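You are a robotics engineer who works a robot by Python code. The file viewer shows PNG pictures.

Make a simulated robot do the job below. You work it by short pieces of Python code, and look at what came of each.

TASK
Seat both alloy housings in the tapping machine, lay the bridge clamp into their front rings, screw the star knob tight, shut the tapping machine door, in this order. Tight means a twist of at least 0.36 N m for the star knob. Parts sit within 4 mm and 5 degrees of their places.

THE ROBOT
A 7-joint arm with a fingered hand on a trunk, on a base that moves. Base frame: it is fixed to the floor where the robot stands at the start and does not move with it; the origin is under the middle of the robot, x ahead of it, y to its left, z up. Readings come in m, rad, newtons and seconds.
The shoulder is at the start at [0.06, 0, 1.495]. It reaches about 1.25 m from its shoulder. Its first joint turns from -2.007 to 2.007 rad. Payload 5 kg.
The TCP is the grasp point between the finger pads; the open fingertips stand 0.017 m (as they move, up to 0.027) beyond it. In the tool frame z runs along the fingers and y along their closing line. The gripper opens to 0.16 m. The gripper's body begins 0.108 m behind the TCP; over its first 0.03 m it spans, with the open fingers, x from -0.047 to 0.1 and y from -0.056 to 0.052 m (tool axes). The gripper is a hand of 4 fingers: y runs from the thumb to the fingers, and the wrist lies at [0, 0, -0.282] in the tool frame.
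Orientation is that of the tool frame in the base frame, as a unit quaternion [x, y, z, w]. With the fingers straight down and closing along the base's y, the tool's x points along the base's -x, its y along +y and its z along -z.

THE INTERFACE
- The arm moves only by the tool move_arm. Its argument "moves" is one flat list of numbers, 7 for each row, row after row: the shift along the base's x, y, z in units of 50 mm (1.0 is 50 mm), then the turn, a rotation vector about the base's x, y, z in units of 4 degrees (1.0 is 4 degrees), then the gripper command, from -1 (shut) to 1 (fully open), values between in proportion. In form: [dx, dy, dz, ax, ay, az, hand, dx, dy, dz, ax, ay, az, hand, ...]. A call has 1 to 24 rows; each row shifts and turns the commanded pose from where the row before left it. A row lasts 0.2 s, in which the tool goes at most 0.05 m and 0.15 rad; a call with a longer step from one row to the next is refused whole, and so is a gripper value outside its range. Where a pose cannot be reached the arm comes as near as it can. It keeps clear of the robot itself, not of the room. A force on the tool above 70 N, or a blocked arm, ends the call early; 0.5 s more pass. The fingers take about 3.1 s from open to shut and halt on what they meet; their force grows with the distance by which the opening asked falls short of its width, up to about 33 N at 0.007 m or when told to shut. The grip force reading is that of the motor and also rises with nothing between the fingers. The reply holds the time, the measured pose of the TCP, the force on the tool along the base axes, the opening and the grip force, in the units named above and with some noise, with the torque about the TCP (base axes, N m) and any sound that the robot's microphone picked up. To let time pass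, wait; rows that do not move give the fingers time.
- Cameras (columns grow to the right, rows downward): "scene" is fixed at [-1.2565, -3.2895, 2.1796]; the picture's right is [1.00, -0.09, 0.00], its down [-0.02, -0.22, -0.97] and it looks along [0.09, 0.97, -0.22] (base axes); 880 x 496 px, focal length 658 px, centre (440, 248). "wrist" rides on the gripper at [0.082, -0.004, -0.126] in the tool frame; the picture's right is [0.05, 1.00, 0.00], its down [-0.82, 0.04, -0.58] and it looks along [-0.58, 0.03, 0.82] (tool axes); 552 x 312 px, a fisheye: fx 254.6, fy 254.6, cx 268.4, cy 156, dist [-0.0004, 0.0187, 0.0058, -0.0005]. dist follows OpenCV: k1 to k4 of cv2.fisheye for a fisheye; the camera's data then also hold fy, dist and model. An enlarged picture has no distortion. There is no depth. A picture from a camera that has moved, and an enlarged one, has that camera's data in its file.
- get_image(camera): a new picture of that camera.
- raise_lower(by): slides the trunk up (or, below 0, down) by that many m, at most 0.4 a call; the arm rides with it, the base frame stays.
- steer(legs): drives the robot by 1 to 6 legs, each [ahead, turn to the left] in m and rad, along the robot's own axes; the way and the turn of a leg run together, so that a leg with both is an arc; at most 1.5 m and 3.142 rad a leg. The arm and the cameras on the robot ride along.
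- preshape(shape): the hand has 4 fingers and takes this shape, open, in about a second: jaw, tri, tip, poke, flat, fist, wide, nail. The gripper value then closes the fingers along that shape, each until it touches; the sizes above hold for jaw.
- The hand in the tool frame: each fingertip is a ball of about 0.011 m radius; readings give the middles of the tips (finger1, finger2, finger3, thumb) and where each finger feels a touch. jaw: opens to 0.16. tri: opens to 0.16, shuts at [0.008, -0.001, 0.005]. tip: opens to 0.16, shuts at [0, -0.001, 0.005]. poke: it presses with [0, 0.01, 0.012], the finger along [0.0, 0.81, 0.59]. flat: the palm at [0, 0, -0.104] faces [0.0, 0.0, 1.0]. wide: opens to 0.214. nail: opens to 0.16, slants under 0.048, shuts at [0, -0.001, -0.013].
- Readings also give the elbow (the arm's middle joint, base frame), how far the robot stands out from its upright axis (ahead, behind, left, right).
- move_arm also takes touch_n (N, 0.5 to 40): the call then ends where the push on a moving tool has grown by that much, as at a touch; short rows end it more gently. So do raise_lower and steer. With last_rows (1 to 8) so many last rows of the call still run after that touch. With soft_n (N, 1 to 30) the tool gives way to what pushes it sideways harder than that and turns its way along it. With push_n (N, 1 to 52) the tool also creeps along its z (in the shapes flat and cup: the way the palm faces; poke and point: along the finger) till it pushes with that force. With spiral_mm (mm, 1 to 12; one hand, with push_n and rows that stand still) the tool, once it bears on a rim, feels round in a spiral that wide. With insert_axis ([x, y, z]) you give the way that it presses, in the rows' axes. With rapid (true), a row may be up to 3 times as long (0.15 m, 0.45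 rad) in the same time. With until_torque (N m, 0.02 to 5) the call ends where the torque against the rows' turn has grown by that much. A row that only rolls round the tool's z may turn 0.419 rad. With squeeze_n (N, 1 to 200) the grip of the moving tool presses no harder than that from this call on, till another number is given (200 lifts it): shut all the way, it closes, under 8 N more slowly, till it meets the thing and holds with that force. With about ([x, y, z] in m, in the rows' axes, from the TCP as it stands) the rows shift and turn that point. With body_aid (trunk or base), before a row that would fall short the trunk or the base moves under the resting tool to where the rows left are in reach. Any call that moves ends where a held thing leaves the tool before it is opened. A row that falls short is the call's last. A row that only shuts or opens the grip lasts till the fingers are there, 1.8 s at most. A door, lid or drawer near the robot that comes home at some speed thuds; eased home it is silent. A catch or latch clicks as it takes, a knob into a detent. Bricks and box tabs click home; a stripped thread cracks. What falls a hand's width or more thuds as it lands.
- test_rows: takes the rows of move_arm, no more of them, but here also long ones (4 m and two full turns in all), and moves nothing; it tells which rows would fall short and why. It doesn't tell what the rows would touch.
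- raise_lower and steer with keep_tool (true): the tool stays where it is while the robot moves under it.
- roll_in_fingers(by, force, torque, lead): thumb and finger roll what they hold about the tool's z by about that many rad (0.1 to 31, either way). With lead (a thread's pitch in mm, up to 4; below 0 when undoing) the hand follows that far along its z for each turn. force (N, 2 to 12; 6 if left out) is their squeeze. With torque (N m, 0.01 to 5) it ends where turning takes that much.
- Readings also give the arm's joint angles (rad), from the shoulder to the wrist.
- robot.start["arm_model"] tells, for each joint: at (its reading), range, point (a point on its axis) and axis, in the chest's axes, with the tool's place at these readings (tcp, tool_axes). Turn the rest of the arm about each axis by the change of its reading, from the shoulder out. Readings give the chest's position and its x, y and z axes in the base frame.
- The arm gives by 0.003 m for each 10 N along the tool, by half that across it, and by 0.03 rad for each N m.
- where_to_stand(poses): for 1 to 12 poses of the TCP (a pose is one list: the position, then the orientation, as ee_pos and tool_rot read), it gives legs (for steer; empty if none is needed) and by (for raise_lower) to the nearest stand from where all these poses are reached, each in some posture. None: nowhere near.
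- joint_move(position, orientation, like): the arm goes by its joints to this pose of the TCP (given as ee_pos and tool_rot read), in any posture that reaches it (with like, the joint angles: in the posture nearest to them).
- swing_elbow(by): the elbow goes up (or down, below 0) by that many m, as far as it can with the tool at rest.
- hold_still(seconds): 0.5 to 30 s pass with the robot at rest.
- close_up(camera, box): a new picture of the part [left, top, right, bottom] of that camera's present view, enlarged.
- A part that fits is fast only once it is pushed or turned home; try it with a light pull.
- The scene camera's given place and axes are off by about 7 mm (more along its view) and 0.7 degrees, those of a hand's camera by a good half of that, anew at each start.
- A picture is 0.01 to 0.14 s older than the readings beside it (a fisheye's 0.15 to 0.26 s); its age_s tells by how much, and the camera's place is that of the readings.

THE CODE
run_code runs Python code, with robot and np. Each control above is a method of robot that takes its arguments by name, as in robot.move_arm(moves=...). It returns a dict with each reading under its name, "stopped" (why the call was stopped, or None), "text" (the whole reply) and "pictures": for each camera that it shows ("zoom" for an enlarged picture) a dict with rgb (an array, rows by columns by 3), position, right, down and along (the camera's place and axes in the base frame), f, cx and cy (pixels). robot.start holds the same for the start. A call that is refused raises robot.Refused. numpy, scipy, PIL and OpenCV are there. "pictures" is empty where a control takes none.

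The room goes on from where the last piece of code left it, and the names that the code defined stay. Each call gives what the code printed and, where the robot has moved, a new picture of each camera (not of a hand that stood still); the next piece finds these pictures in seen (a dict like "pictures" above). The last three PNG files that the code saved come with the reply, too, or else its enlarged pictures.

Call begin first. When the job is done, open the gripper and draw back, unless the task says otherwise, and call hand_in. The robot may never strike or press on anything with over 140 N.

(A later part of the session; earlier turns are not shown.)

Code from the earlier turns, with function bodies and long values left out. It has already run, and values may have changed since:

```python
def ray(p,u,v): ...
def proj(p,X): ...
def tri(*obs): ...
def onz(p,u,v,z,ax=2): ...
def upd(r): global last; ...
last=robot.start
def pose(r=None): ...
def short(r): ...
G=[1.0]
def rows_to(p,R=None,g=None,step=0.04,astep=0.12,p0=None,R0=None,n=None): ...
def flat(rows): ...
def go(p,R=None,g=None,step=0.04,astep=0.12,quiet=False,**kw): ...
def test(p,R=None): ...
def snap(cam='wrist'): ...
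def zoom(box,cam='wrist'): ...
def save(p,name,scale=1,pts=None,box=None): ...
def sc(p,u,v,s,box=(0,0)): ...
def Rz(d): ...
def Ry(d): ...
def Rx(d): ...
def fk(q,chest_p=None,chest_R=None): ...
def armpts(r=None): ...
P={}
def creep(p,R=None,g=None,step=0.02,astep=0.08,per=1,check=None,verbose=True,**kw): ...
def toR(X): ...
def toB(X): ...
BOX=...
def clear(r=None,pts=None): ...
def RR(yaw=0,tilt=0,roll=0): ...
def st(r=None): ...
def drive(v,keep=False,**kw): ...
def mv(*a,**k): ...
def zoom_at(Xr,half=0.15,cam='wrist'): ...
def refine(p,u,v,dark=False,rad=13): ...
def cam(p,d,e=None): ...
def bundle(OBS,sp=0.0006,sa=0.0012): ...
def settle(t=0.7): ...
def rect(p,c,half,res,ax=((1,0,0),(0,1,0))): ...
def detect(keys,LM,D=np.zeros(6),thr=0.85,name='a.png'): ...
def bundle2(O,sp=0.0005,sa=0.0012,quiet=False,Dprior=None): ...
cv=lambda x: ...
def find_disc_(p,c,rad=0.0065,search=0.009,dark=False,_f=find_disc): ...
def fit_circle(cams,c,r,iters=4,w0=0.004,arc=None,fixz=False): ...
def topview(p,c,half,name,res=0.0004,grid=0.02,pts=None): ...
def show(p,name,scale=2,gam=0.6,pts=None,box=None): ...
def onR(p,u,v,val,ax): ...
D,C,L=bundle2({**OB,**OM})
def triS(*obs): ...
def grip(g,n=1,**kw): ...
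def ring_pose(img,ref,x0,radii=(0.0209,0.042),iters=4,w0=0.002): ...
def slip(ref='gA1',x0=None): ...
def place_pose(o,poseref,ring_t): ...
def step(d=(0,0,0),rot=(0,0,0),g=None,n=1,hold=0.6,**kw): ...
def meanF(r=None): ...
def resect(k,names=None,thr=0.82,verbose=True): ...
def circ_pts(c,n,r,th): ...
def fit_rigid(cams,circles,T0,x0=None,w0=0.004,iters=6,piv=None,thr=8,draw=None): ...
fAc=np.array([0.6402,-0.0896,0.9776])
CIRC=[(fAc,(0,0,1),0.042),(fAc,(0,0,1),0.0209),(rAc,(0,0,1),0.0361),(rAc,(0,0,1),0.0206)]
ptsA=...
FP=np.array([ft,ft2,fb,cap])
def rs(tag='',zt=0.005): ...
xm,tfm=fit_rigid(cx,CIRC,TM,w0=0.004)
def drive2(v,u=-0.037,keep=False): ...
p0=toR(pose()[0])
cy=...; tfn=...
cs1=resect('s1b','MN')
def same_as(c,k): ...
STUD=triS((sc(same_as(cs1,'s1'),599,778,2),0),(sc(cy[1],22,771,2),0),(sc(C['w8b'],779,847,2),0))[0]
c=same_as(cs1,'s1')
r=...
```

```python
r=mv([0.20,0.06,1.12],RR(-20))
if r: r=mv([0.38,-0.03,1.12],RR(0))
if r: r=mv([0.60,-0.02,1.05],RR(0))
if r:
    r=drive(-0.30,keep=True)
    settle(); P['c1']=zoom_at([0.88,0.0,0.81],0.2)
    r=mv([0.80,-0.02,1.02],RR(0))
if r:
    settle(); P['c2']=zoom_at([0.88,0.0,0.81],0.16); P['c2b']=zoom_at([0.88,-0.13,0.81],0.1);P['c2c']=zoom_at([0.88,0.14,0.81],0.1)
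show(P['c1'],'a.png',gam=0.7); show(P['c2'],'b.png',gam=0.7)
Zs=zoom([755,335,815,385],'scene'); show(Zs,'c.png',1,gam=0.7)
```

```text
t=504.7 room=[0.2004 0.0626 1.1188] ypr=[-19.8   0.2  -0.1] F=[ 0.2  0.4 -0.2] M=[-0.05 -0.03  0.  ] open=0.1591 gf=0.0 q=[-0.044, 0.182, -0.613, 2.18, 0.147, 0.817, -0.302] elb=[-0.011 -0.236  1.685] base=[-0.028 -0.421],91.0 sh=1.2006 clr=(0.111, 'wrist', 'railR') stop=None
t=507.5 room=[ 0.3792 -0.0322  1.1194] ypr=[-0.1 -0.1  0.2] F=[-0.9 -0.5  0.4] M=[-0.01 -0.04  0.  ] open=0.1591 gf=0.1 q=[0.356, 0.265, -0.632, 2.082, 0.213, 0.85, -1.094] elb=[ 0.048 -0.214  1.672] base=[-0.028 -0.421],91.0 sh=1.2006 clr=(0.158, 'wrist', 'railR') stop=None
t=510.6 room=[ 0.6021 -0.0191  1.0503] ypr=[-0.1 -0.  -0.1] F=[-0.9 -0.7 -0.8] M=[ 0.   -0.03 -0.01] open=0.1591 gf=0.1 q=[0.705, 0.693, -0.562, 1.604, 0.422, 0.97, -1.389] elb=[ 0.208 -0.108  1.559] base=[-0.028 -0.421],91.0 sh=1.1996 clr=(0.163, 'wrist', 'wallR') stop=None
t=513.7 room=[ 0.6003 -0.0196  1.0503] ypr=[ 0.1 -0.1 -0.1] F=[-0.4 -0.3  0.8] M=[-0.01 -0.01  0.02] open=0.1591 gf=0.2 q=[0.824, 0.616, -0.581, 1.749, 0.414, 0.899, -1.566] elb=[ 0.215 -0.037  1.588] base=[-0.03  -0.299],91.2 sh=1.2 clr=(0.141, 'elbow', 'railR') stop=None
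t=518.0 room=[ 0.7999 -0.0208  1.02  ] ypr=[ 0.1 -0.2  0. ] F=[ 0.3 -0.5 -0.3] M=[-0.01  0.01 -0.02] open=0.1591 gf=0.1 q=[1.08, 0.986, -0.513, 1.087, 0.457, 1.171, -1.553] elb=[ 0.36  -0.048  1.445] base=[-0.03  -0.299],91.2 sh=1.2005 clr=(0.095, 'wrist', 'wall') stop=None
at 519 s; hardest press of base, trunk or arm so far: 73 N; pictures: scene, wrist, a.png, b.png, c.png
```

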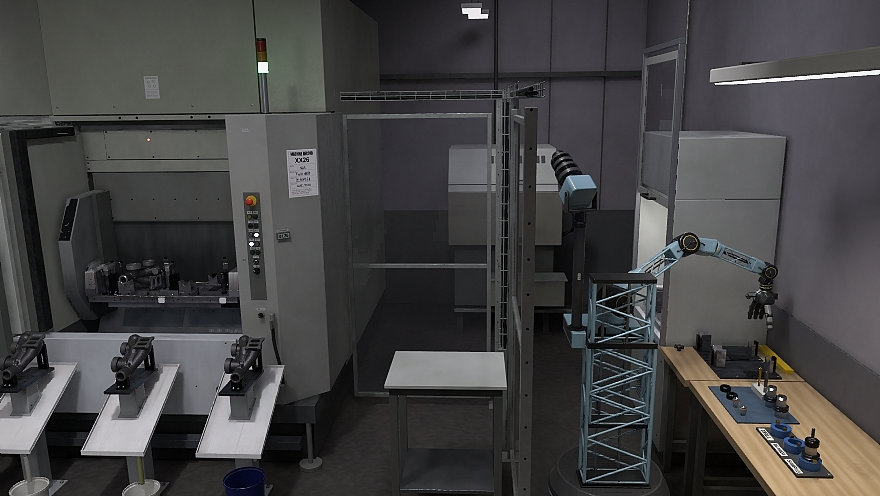

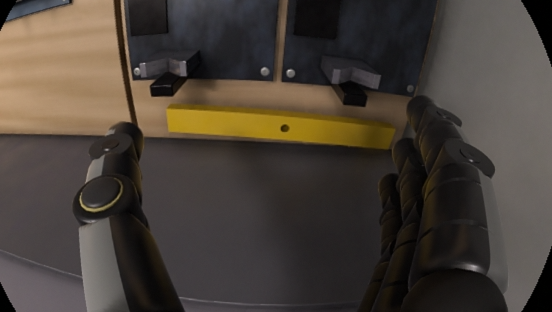

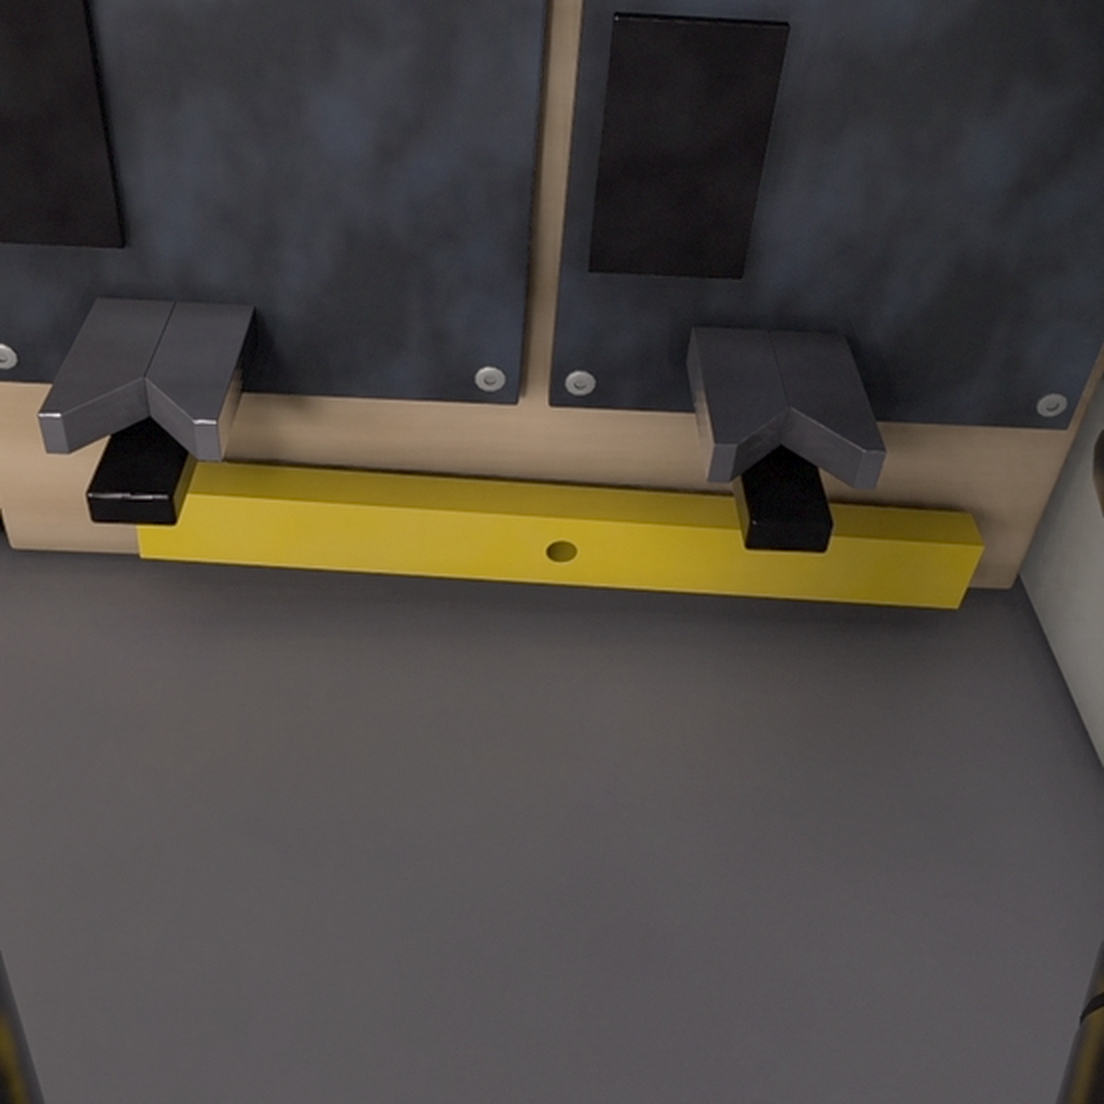

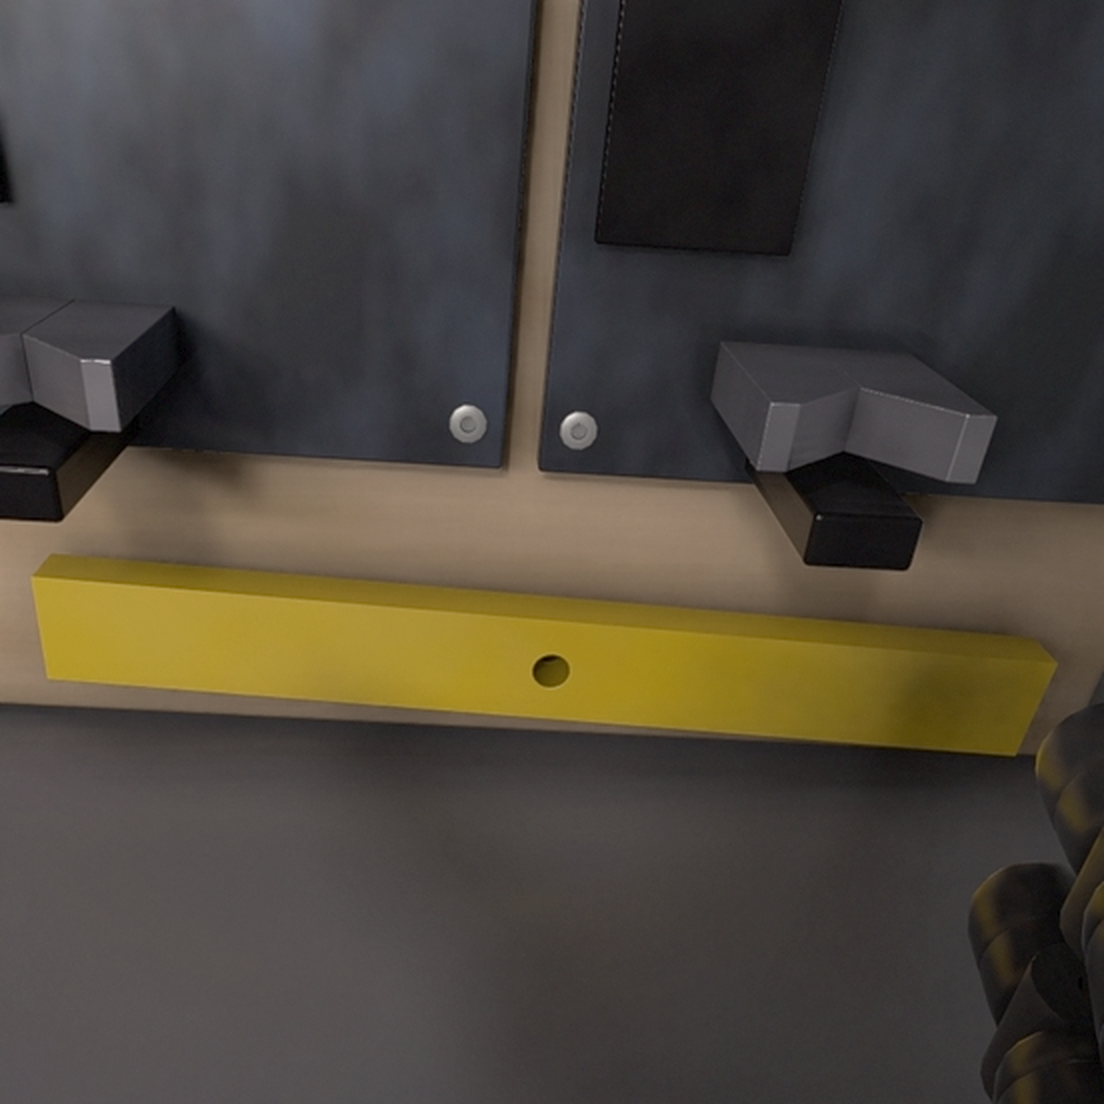

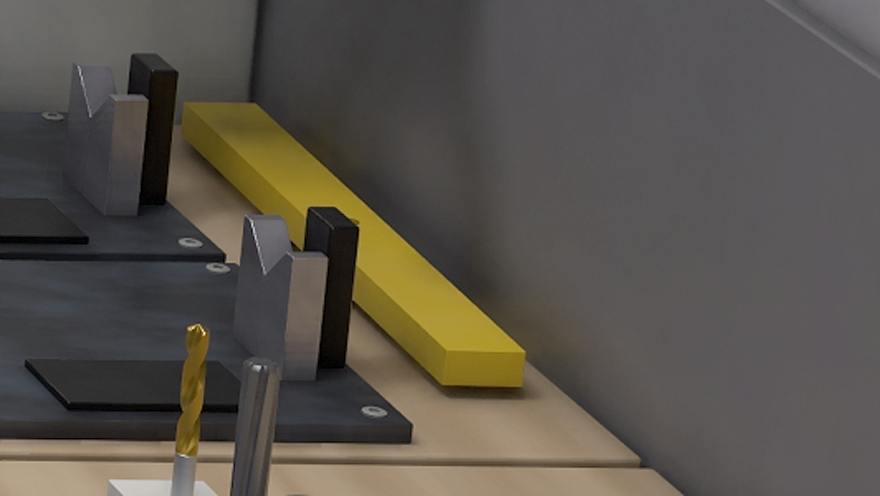

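```python
c1=resect('c1','AB'); c2=resect('c2','AB')
K={}
for n,a,b in [('hole',(562,551),(551,670)),('rear right',(140,557),(47,679)),('rear left',(959,609),(1016,755)),('front left',(983,547),(1057,663)),('front left low',(973,513),(1037,638))]:
    K[n],e=triS((sc(c1,*a,2),0),(sc(c2,*b,2),0)); print(n,K[n],e)
zt=K['hole'][2]
for n,uv in [('fr',(32,576)),('rr',(47,679)),('fl',(1057,663)),('rl',(1016,755)),('h',(551,670)),('h1',(532,670)),('h2',(570,670))]: print(n,onR(*sc(c2,*uv,2),zt,2))
for uv in [(0,703),(500,728),(1030,755)]: print('bench edge',onR(*sc(c2,*uv,2),0.78,2))
print('bench corner',triS((sc(c1,1012,588,2),0),(sc(C['v4b'],742,878,2),0)))
print('wall corner line c1',[onR(*sc(c1,*uv,2),0.224,1) for uv in [(1022,580),(1103,765)]])
p=cam(snap(),D)
show(p,'a.png',2.5,gam=0.7)
for u in [0.94,0.96,0.98]: print(u,[onR(p,*uv,u,0) for uv in [(100,279),(250,304),(350,308)]])
```

```text
c1 ['A3', 'B2', 'B3'] corr [-0.0007  0.0003 -0.0001 -0.0004  0.0021  0.0024] cost 2.3
c2 ['A3', 'B2'] corr [-0.0001  0.0005 -0.      0.0011  0.0002  0.0003] cost 0.4
hole [0.9007 0.0086 0.81  ] [0.0002, 0.0002]
rear right [ 0.9147 -0.1714  0.81  ] [0.0, 0.0]
rear left [0.9271 0.1879 0.8101] [0.0004, 0.0004]
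front left [0.8871 0.1877 0.811 ] [0.0, 0.0]
front left low [0.888  0.1901 0.7897] [0.0, 0.0]
fr [ 0.8749 -0.1694  0.81  ]
rr [ 0.9147 -0.1715  0.81  ]
fl [0.8875 0.1882 0.81  ]
rl [0.927  0.1875 0.81  ]
h [0.9007 0.0085 0.81  ]
h1 [0.9011 0.0017 0.81  ]
h2 [0.9003 0.0152 0.81  ]
bench edge [ 0.9446 -0.205   0.78  ]
bench edge [ 0.9449 -0.0062  0.78  ]
bench edge [0.9456 0.213  0.78  ]
bench corner (array([1.0082, 0.2669, 0.7163]), [0.0043, 0.0043])
wall corner line c1 [array([0.9285, 0.224 , 0.7903]), array([0.9285, 0.224 , 0.8865])]
0.94 [array([ 0.94  , -0.1812,  1.0505]), array([ 0.94  , -0.0317,  1.0536]), array([0.94  , 0.0585, 1.0603])]
0.96 [array([ 0.96  , -0.195 ,  1.0423]), array([ 0.96  , -0.0319,  1.0458]), array([0.96  , 0.0664, 1.0531])]
0.98 [array([ 0.98  , -0.2088,  1.0342]), array([ 0.98  , -0.0321,  1.0379]), array([0.98  , 0.0744, 1.0458])]
at 519 s; hardest press of base, trunk or arm so far: 73 N; pictures: a.png
```

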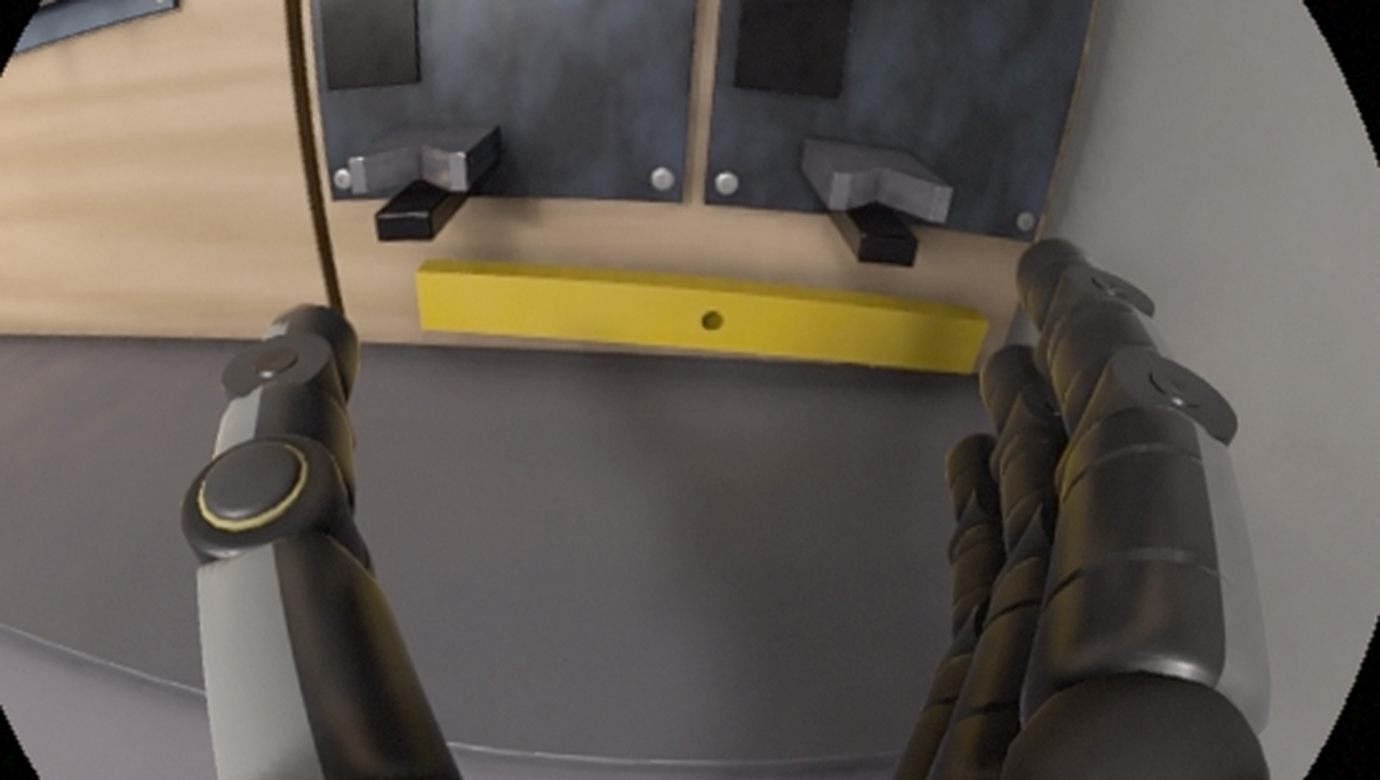

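```python
def vline(*obs):
    A=[];b=[]
    for p,u,v in obs:
        o,d=ray(p,u,v); o=toR(o); d=toR(d); n=np.array([-d[1],d[0]]); n/=np.linalg.norm(n); A.append(n); b.append(n@o[:2])
    A=np.array(A); b=np.array(b); x=np.linalg.lstsq(A,b,rcond=None)[0]; return x,A@x-b
print(vline(sc(c1,1022,580,2),sc(c1,1103,765,2),sc(C['v4b'],742,878,2),sc(C['v4b'],822,1103,2),sc(C['v1'],215,1012,2),sc(C['v1'],197,1100,2)))
r=mv([0.78,0.0,1.02],RR(-92),g=-0.3,per=4)
settle(1.5); st(); print(last['fingertips'])
Zs=zoom([735,265,795,335],'scene'); 
pp,R_=pose(); pts=toR(pp)+np.array([[du,0,dz] for du in np.arange(-0.08,0.081,0.02) for dz in np.arange(-0.02,0.33,0.04)])
show(Zs,'a.png',2,gam=0.6,pts=pts)
```

```text
(array([0.9444, 0.234 ]), array([ 0.0002,  0.0002, -0.0011,  0.0007,  0.0005, -0.0006]))
t=525.0 room=[ 0.7806 -0.0002  1.0209] ypr=[-92.2   0.2   0.1] F=[-0.3  0.1 -0.1] M=[ 0.01 -0.03 -0.01] open=0.056 gf=0.0 q=[0.908, 1.04, -0.81, 1.152, 0.73, 1.227, -0.063] elb=[0.332 0.012 1.426] base=[-0.03  -0.299],91.2 sh=1.2025 clr=(0.1, 'elbow', 'railR') stop=None
t=526.5 room=[ 0.7806 -0.0003  1.0208] ypr=[-92.1   0.2  -0.1] F=[0.7 0.1 0. ] M=[-0.03  0.01  0.  ] open=0.056 gf=0.0 q=[0.909, 1.04, -0.81, 1.152, 0.73, 1.227, -0.065] elb=[0.332 0.012 1.426] base=[-0.03  -0.299],91.2 sh=1.2025 clr=(0.1, 'elbow', 'railR') stop=None
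   > mean force: [0.09, 0.0, -0.03]
[[0.0294, 0.0394, 0.0055], [0.0006, 0.0388, 0.0055], [-0.0298, 0.0382, 0.0055], [0.0, -0.0415, 0.0048]]
at 527 s; hardest press of base, trunk or arm so far: 73 N; pictures: scene, wrist, a.png
```

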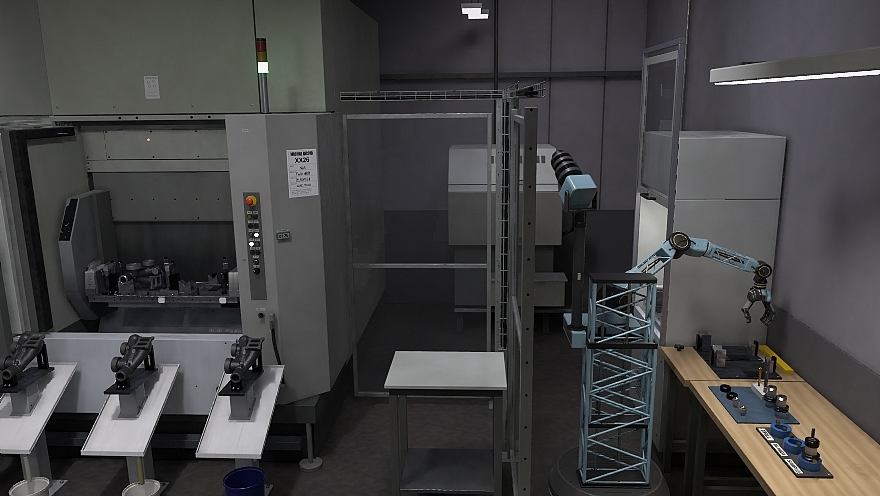

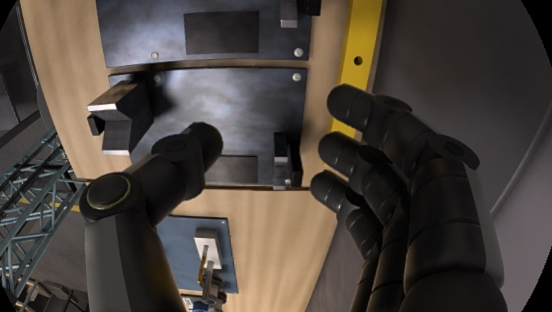

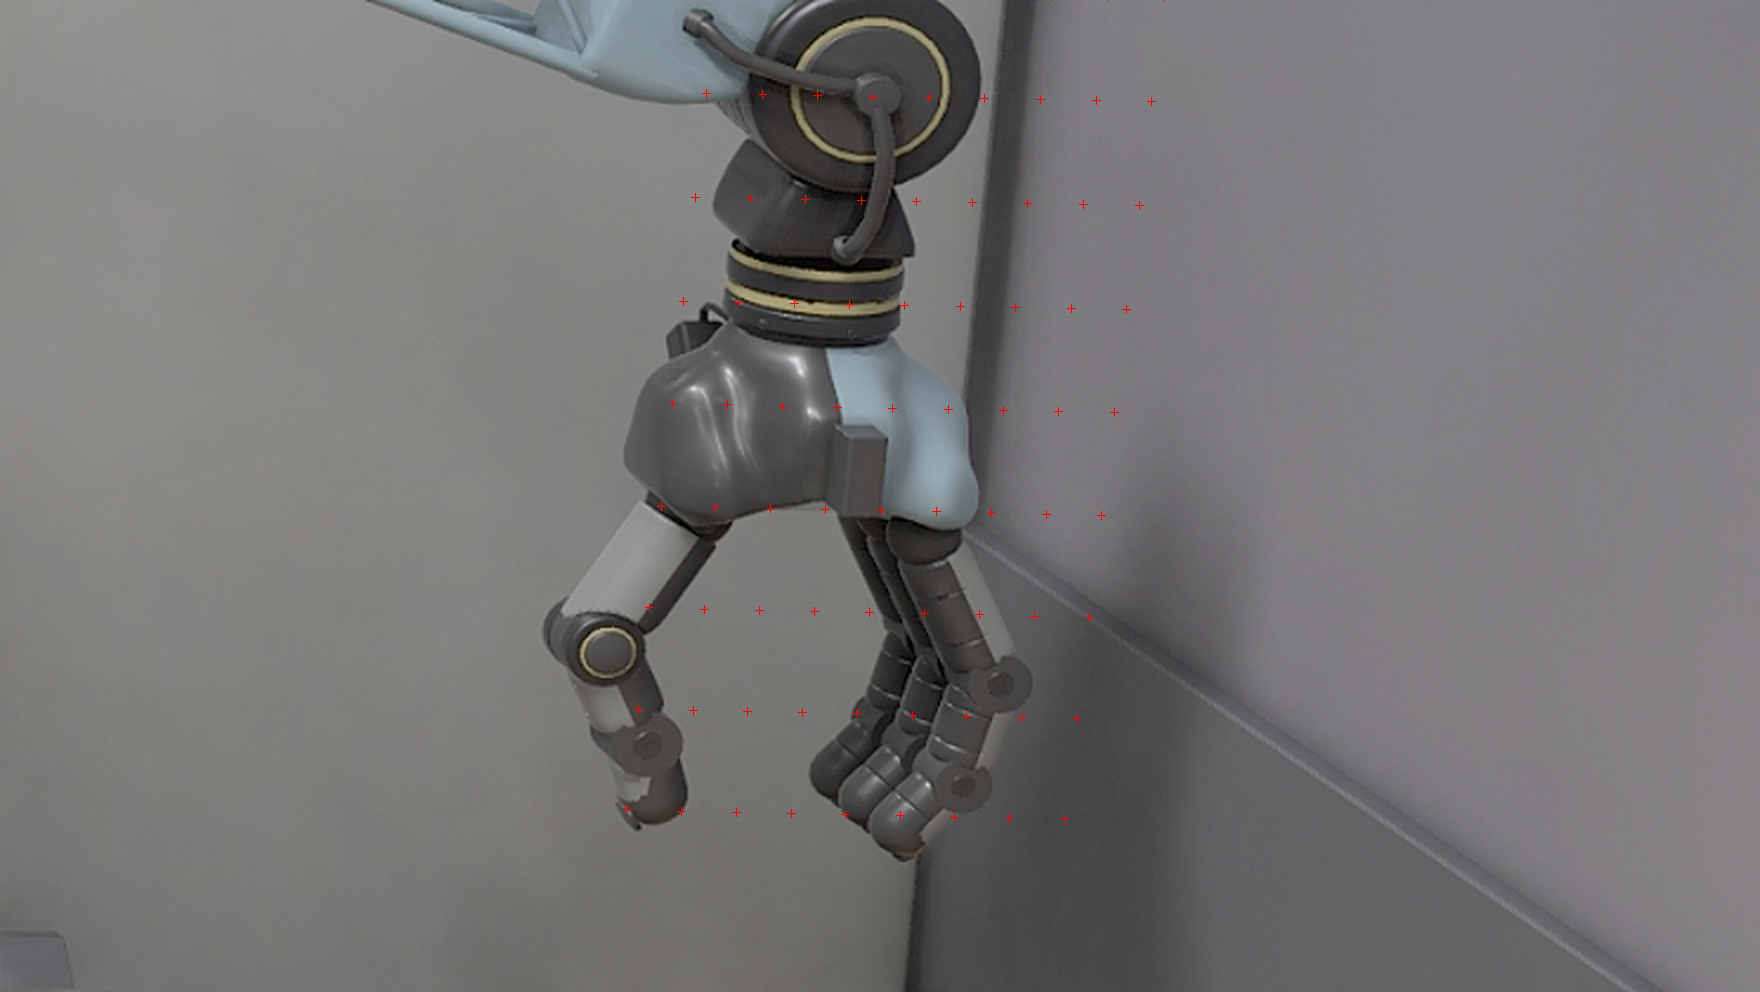

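```python
BOX['wall']=([0.944,-2,0],[1.2,0.3,2.5])
r=upd(robot.preshape(shape='flat')); settle(); st(); print(last['fingertips'])
Zs=zoom([735,275,795,345],'scene'); show(Zs,'a.png',1.5,gam=0.6)
```

```text
t=528.1 room=[ 0.7806 -0.0003  1.0208] ypr=[-92.1   0.2  -0.1] F=[-0.3 -0.2 -0.3] M=[ 0.02 -0.01  0.05] open=0.0 gf=0.1 q=[0.909, 1.04, -0.81, 1.152, 0.73, 1.227, -0.065] elb=[0.332 0.012 1.426] base=[-0.03  -0.299],91.2 sh=1.2025 clr=(0.089, 'wrist', 'wall') stop=None
   > mean force: [-0.27, -0.09, -0.27]
[[0.0305, 0.0122, 0.0177], [-0.0008, 0.0411, 0.0201], [-0.0297, 0.0115, 0.0178], [-0.0002, 0.0248, 0.0021]]
at 528 s; hardest press of base, trunk or arm so far: 73 N; pictures: scene, wrist, a.png
```

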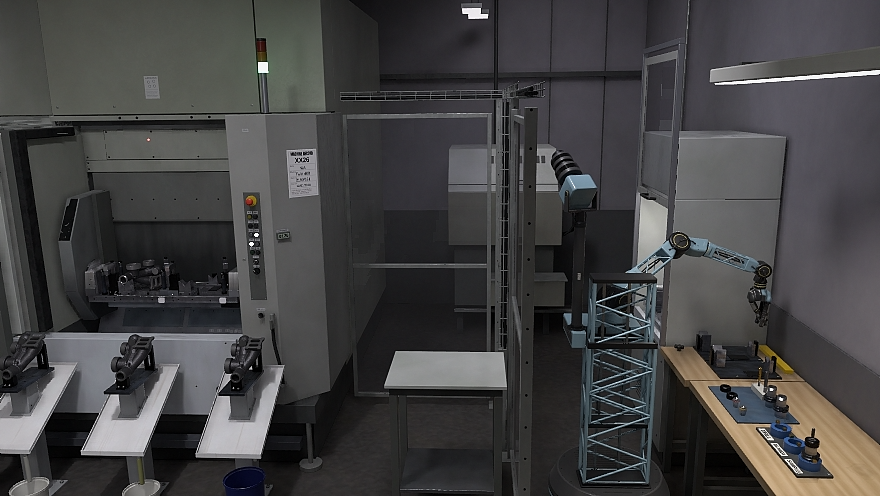

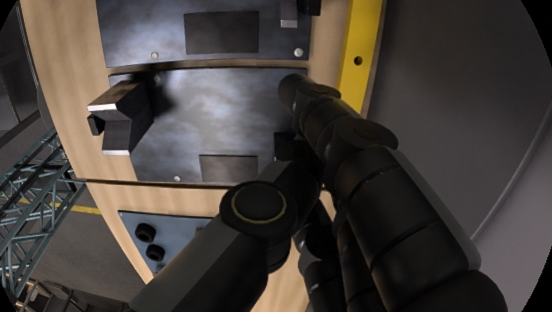

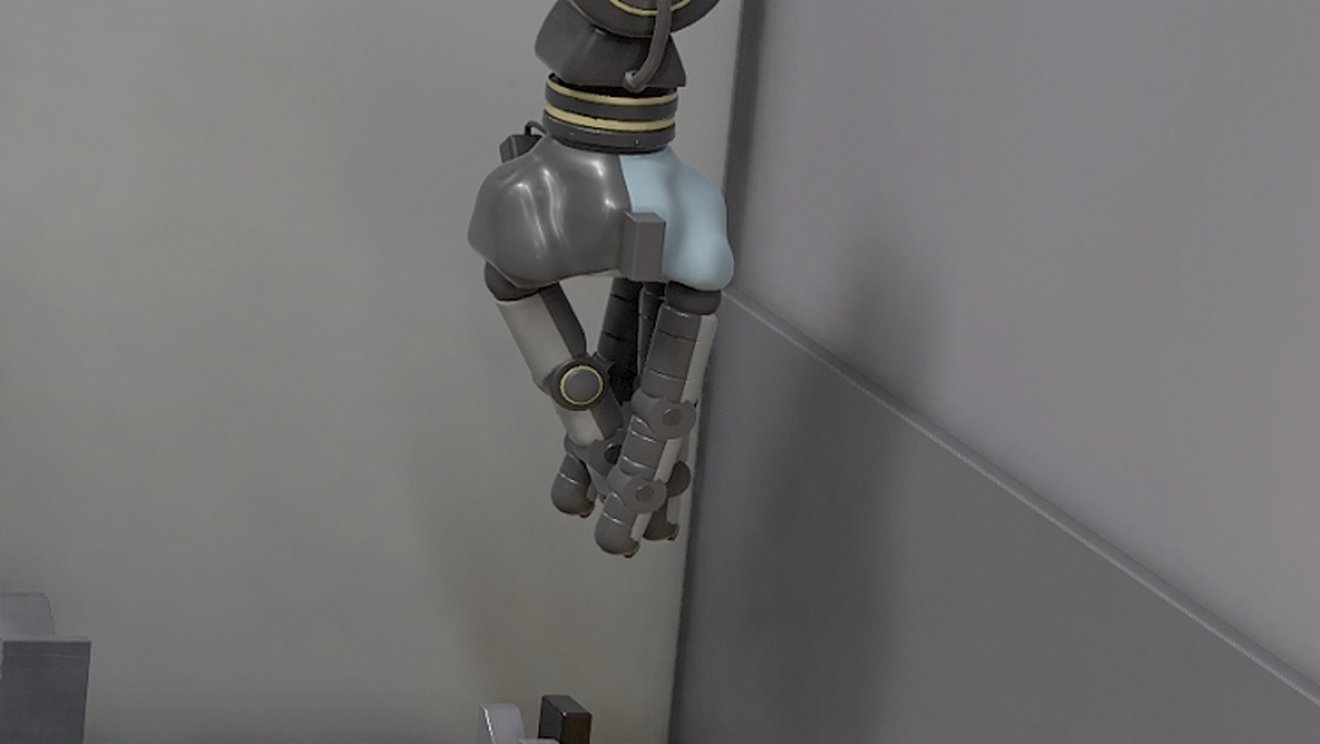

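```python
r=upd(robot.preshape(shape='jaw')); G[0]=1.0; r=grip(1.0,2)
RC=RR(-91)
r=mv([0.825,-0.005,0.92],RC,step=0.02,minc=0.01)
if r: r=mv([0.839,-0.005,0.85],RC,step=0.01,per=4,touch_n=3,minc=0.01)
settle(); st()
def tips():
    p,R_=pose(); return toR(p+R_.apply(np.array(last['fingertips'])))
print(tips())
Zs=zoom([745,300,805,385],'scene'); show(Zs,'a.png',1.5,gam=0.6)
```

```text
t=529.6 room=[ 0.7806 -0.0003  1.0208] ypr=[-92.1   0.2  -0.1] F=[ 0.3 -0.1 -0.1] M=[-0.03 -0.02  0.01] open=0.1598 gf=0.0 q=[0.909, 1.04, -0.81, 1.152, 0.73, 1.227, -0.065] elb=[0.332 0.012 1.426] base=[-0.03  -0.299],91.2 sh=1.2025 clr=(0.089, 'wrist', 'wall') stop=None
   > mean force: [-0.21, -0.06, -0.46]
[[0.0302, 0.0915, 0.0058], [-0.0003, 0.09, 0.0063], [-0.031, 0.0905, 0.0073], [0.0001, -0.0927, 0.004]]
t=531.9 room=[ 0.8238 -0.0047  0.9209] ypr=[-91.   -0.1  -0.2] F=[ 0.2 -0.9 -0.7] M=[ 0.06 -0.03  0.02] open=0.1599 gf=0.1 q=[1.0, 1.22, -0.764, 0.976, 0.773, 1.196, -0.058] elb=[ 0.385 -0.001  1.344] base=[-0.03  -0.299],91.2 sh=1.2029 clr=(0.045, 'wrist', 'wall') stop=None
t=535.6 room=[ 0.8391 -0.0037  0.8483] ypr=[-91.    0.    0.3] F=[-0.2  1.2  0.4] M=[-0.03 -0.    0.05] open=0.1599 gf=0.2 q=[1.037, 1.337, -0.75, 0.887, 0.808, 1.148, -0.044] elb=[ 0.402 -0.005  1.286] base=[-0.03  -0.299],91.2 sh=1.2042 clr=(0.031, 'wrist', 'wall') stop=None
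t=536.3 room=[ 0.8391 -0.0038  0.8485] ypr=[-91.   -0.1   0.3] F=[ 0.3  0.7 -0.7] M=[ 0.02 -0.03 -0.02] open=0.1599 gf=0.0 q=[1.037, 1.335, -0.75, 0.888, 0.808, 1.147, -0.045] elb=[ 0.402 -0.009  1.29 ] base=[-0.03  -0.299],91.2 sh=1.2042 clr=(0.03, 'wrist', 'wall') stop=None
   > mean force: [-0.1, 0.11, -0.03]
[[ 0.9312  0.0247  0.8432]
 [ 0.9291 -0.0058  0.8427]
 [ 0.9291 -0.0365  0.8418]
 [ 0.7464 -0.0021  0.844 ]]
at 536 s; hardest press of base, trunk or arm so far: 73 N; pictures: scene, wrist, a.png
```

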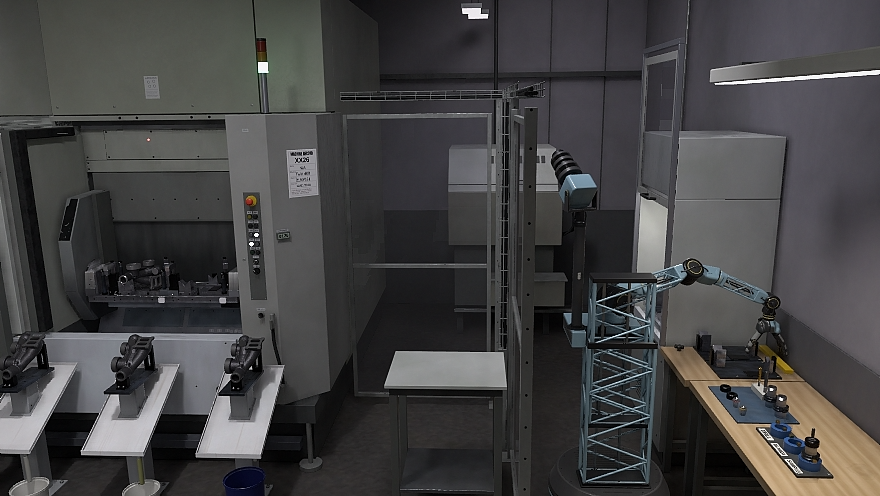

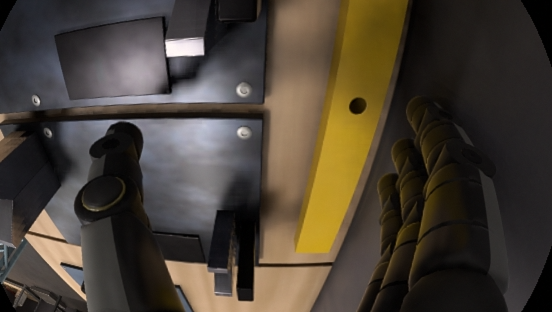

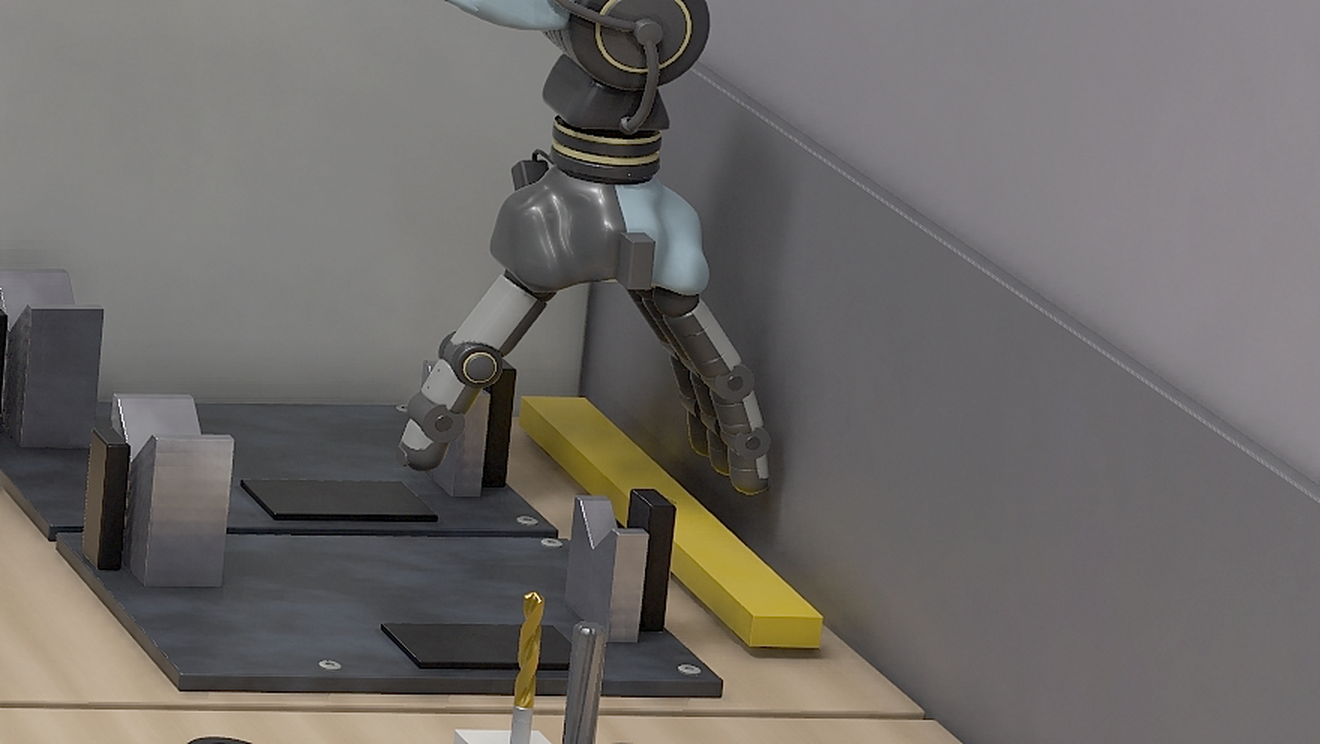

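```python
r=step((0.001,0,-0.018),n=4,touch_n=2.5); st(); print(tips()[:3].mean(0))
for i in range(7):
    r=step((0,0,-0.003),touch_n=4); print(toR(r['ee_pos']),tips()[:3].mean(0),meanF().round(1),r.get('touch'))
    if np.linalg.norm(meanF())>4 or tips()[:3,2].mean()<0.8075: break
```

```text
t=538.2 room=[ 0.8398 -0.0051  0.8313] ypr=[-91.   -0.1   0.3] F=[-0.2  0.8 -0.5] M=[ 0.   -0.02  0.  ] open=0.1599 gf=0.1 q=[1.042, 1.356, -0.742, 0.874, 0.81, 1.133, -0.04] elb=[ 0.406 -0.008  1.281] base=[-0.03  -0.299],91.2 sh=1.2042 clr=(0.029, 'wrist', 'wall') stop=None
   > mean force: [-0.17, 0.22, 0.08]
[ 0.9305 -0.0071  0.8254]
[ 0.8403 -0.0039  0.8296] [ 0.931  -0.0059  0.8237] [-0.2 -0.1 -0.2] None
[ 0.8392 -0.0042  0.8262] [ 0.9298 -0.0062  0.8203] [-0.1 -0.  -0.1] None
[ 0.839  -0.0052  0.8232] [ 0.9297 -0.0072  0.8173] [-0.2 -0.2 -0. ] None
[ 0.8397 -0.0036  0.8182] [ 0.9304 -0.0056  0.8123] [ 0.2 -0.2 -0. ] None
[ 0.8394 -0.0045  0.817 ] [ 0.9301 -0.0059  0.8119] [1.1 0.1 0. ] [[0.0293, 0.0826, 0.0089], [0.0001, 0.0806, 0.0088], [-0.0301, 0.0812, 0.0091], None]
[ 0.8405 -0.0056  0.8124] [ 0.9318 -0.0074  0.8074] [2.2 0.  0. ] [[0.0299, 0.081, 0.0047], [0.0009, 0.0807, 0.005], [-0.0304, 0.0799, 0.0051], None]
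at 546 s; hardest press of base, trunk or arm so far: 73 N; pictures: scene, wrist
```

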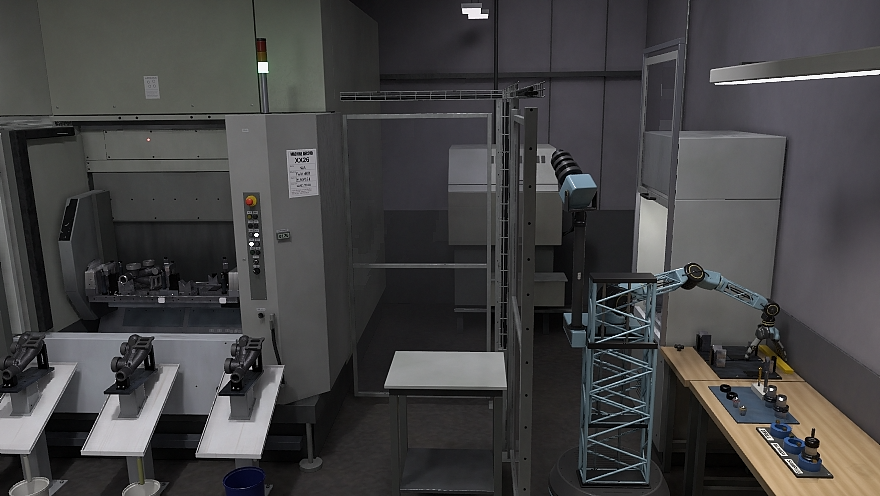

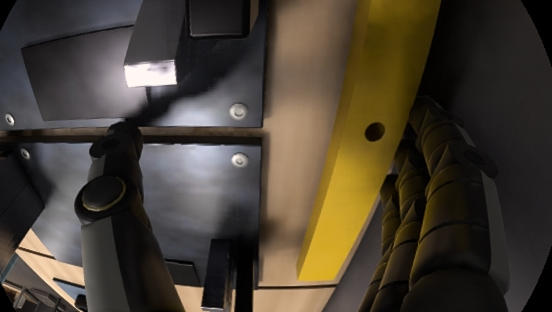

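```python
r=step((-0.003,0,-0.002),n=2); print(tips()[:3].mean(0),meanF().round(1),r.get('touch'))
for i in range(3):
    r=step((-0.003,0,0),n=2,touch_n=15); print(tips()[:3].mean(0),meanF().round(1),r.get('touch'))
Zs=zoom([765,340,810,385],'scene'); show(Zs,'a.png',1,gam=0.6)
```

```text
[ 0.9299 -0.0059  0.8058] [2.  0.1 1.2] [[0.0299, 0.0813, 0.0037], [-0.0003, 0.0798, 0.0044], None, None]
[ 0.9248 -0.0062  0.8062] [2.6 0.2 0.8] [[0.0301, 0.081, 0.0026], [-0.0001, 0.0798, 0.0043], None, None]
[ 0.9219 -0.007   0.8038] [ 2.9 -0.3  1.1] [[0.0303, 0.0818, 0.0033], [-0.0006, 0.0796, 0.0032], [-0.031, 0.08, 0.003], None]
[ 0.9178 -0.0061  0.8037] [1.7 0.2 0.6] [[0.0295, 0.0787, 0.0021], [0.0002, 0.0793, 0.0025], None, None]
at 552 s; hardest press of base, trunk or arm so far: 73 N; pictures: scene, wrist, a.png
```

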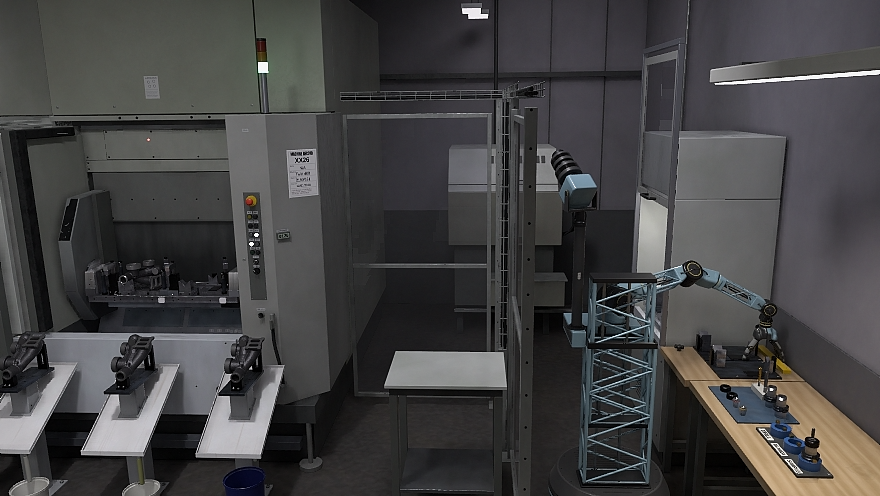

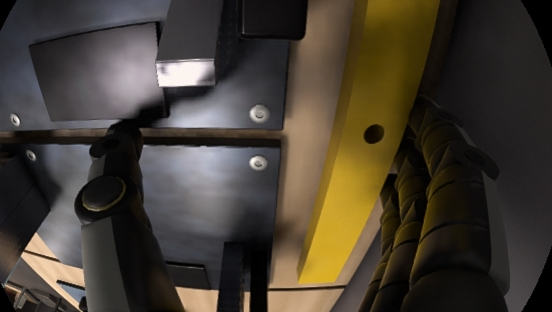

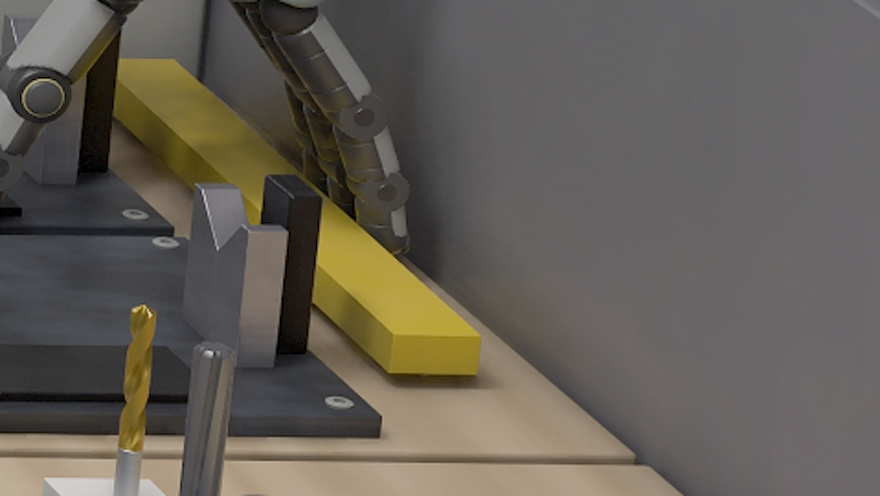

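```python
r=step((-0.015,0,0.001),(0,0,0.6),n=8,touch_n=8); print(tips()[:3].mean(0),meanF().round(1),r.get('touch'))
r=step((-0.014,0,0),(0,0,0.4),n=8,touch_n=8); print(tips()[:3].mean(0),meanF().round(1),r.get('touch'))
r=step((0.004,0,0.002),n=1,hold=0); r=step((0.0,0,0.06),n=4)
r=mv([0.82,0.008,0.90],RR(-90),step=0.02); settle()
P['c3']=zoom_at([0.858,-0.05,0.81],0.15); c3=resect('c3','AB'); show(c3,'a.png',gam=0.7)
topview(c3,[0.858,-0.07,0.81],0.13,'b.png',res=0.00025,grid=0.01)
```

```text
[ 0.9043 -0.0056  0.8061] [ 2.6  0.2 -0.1] [[0.0315, 0.0813, 0.0042], [0.0001, 0.0813, 0.0042], [-0.0299, 0.08, 0.0046], None]
[ 0.8888 -0.005   0.8046] [2.2 0.1 0.5] [[0.0301, 0.0796, 0.0037], [-0.0001, 0.0804, 0.0035], None, None]
t=560.7 room=[0.8183 0.0082 0.9002] ypr=[-90.1   0.    0.2] F=[-0.8  0.2 -0.2] M=[-0.02 -0.   -0.01] open=0.1595 gf=0.0 q=[0.984, 1.236, -0.757, 0.988, 0.784, 1.164, -0.065] elb=[0.38  0.008 1.334] base=[-0.03  -0.299],91.2 sh=1.2005 clr=(0.05, 'wrist', 'wall') stop=None
c3 ['A3', 'B2'] corr [ 0.0004 -0.0007  0.0003 -0.0012 -0.0006  0.0004] cost 1.0
at 561 s; hardest press of base, trunk or arm so far: 73 N; pictures: scene, wrist, a.png, b.png
```

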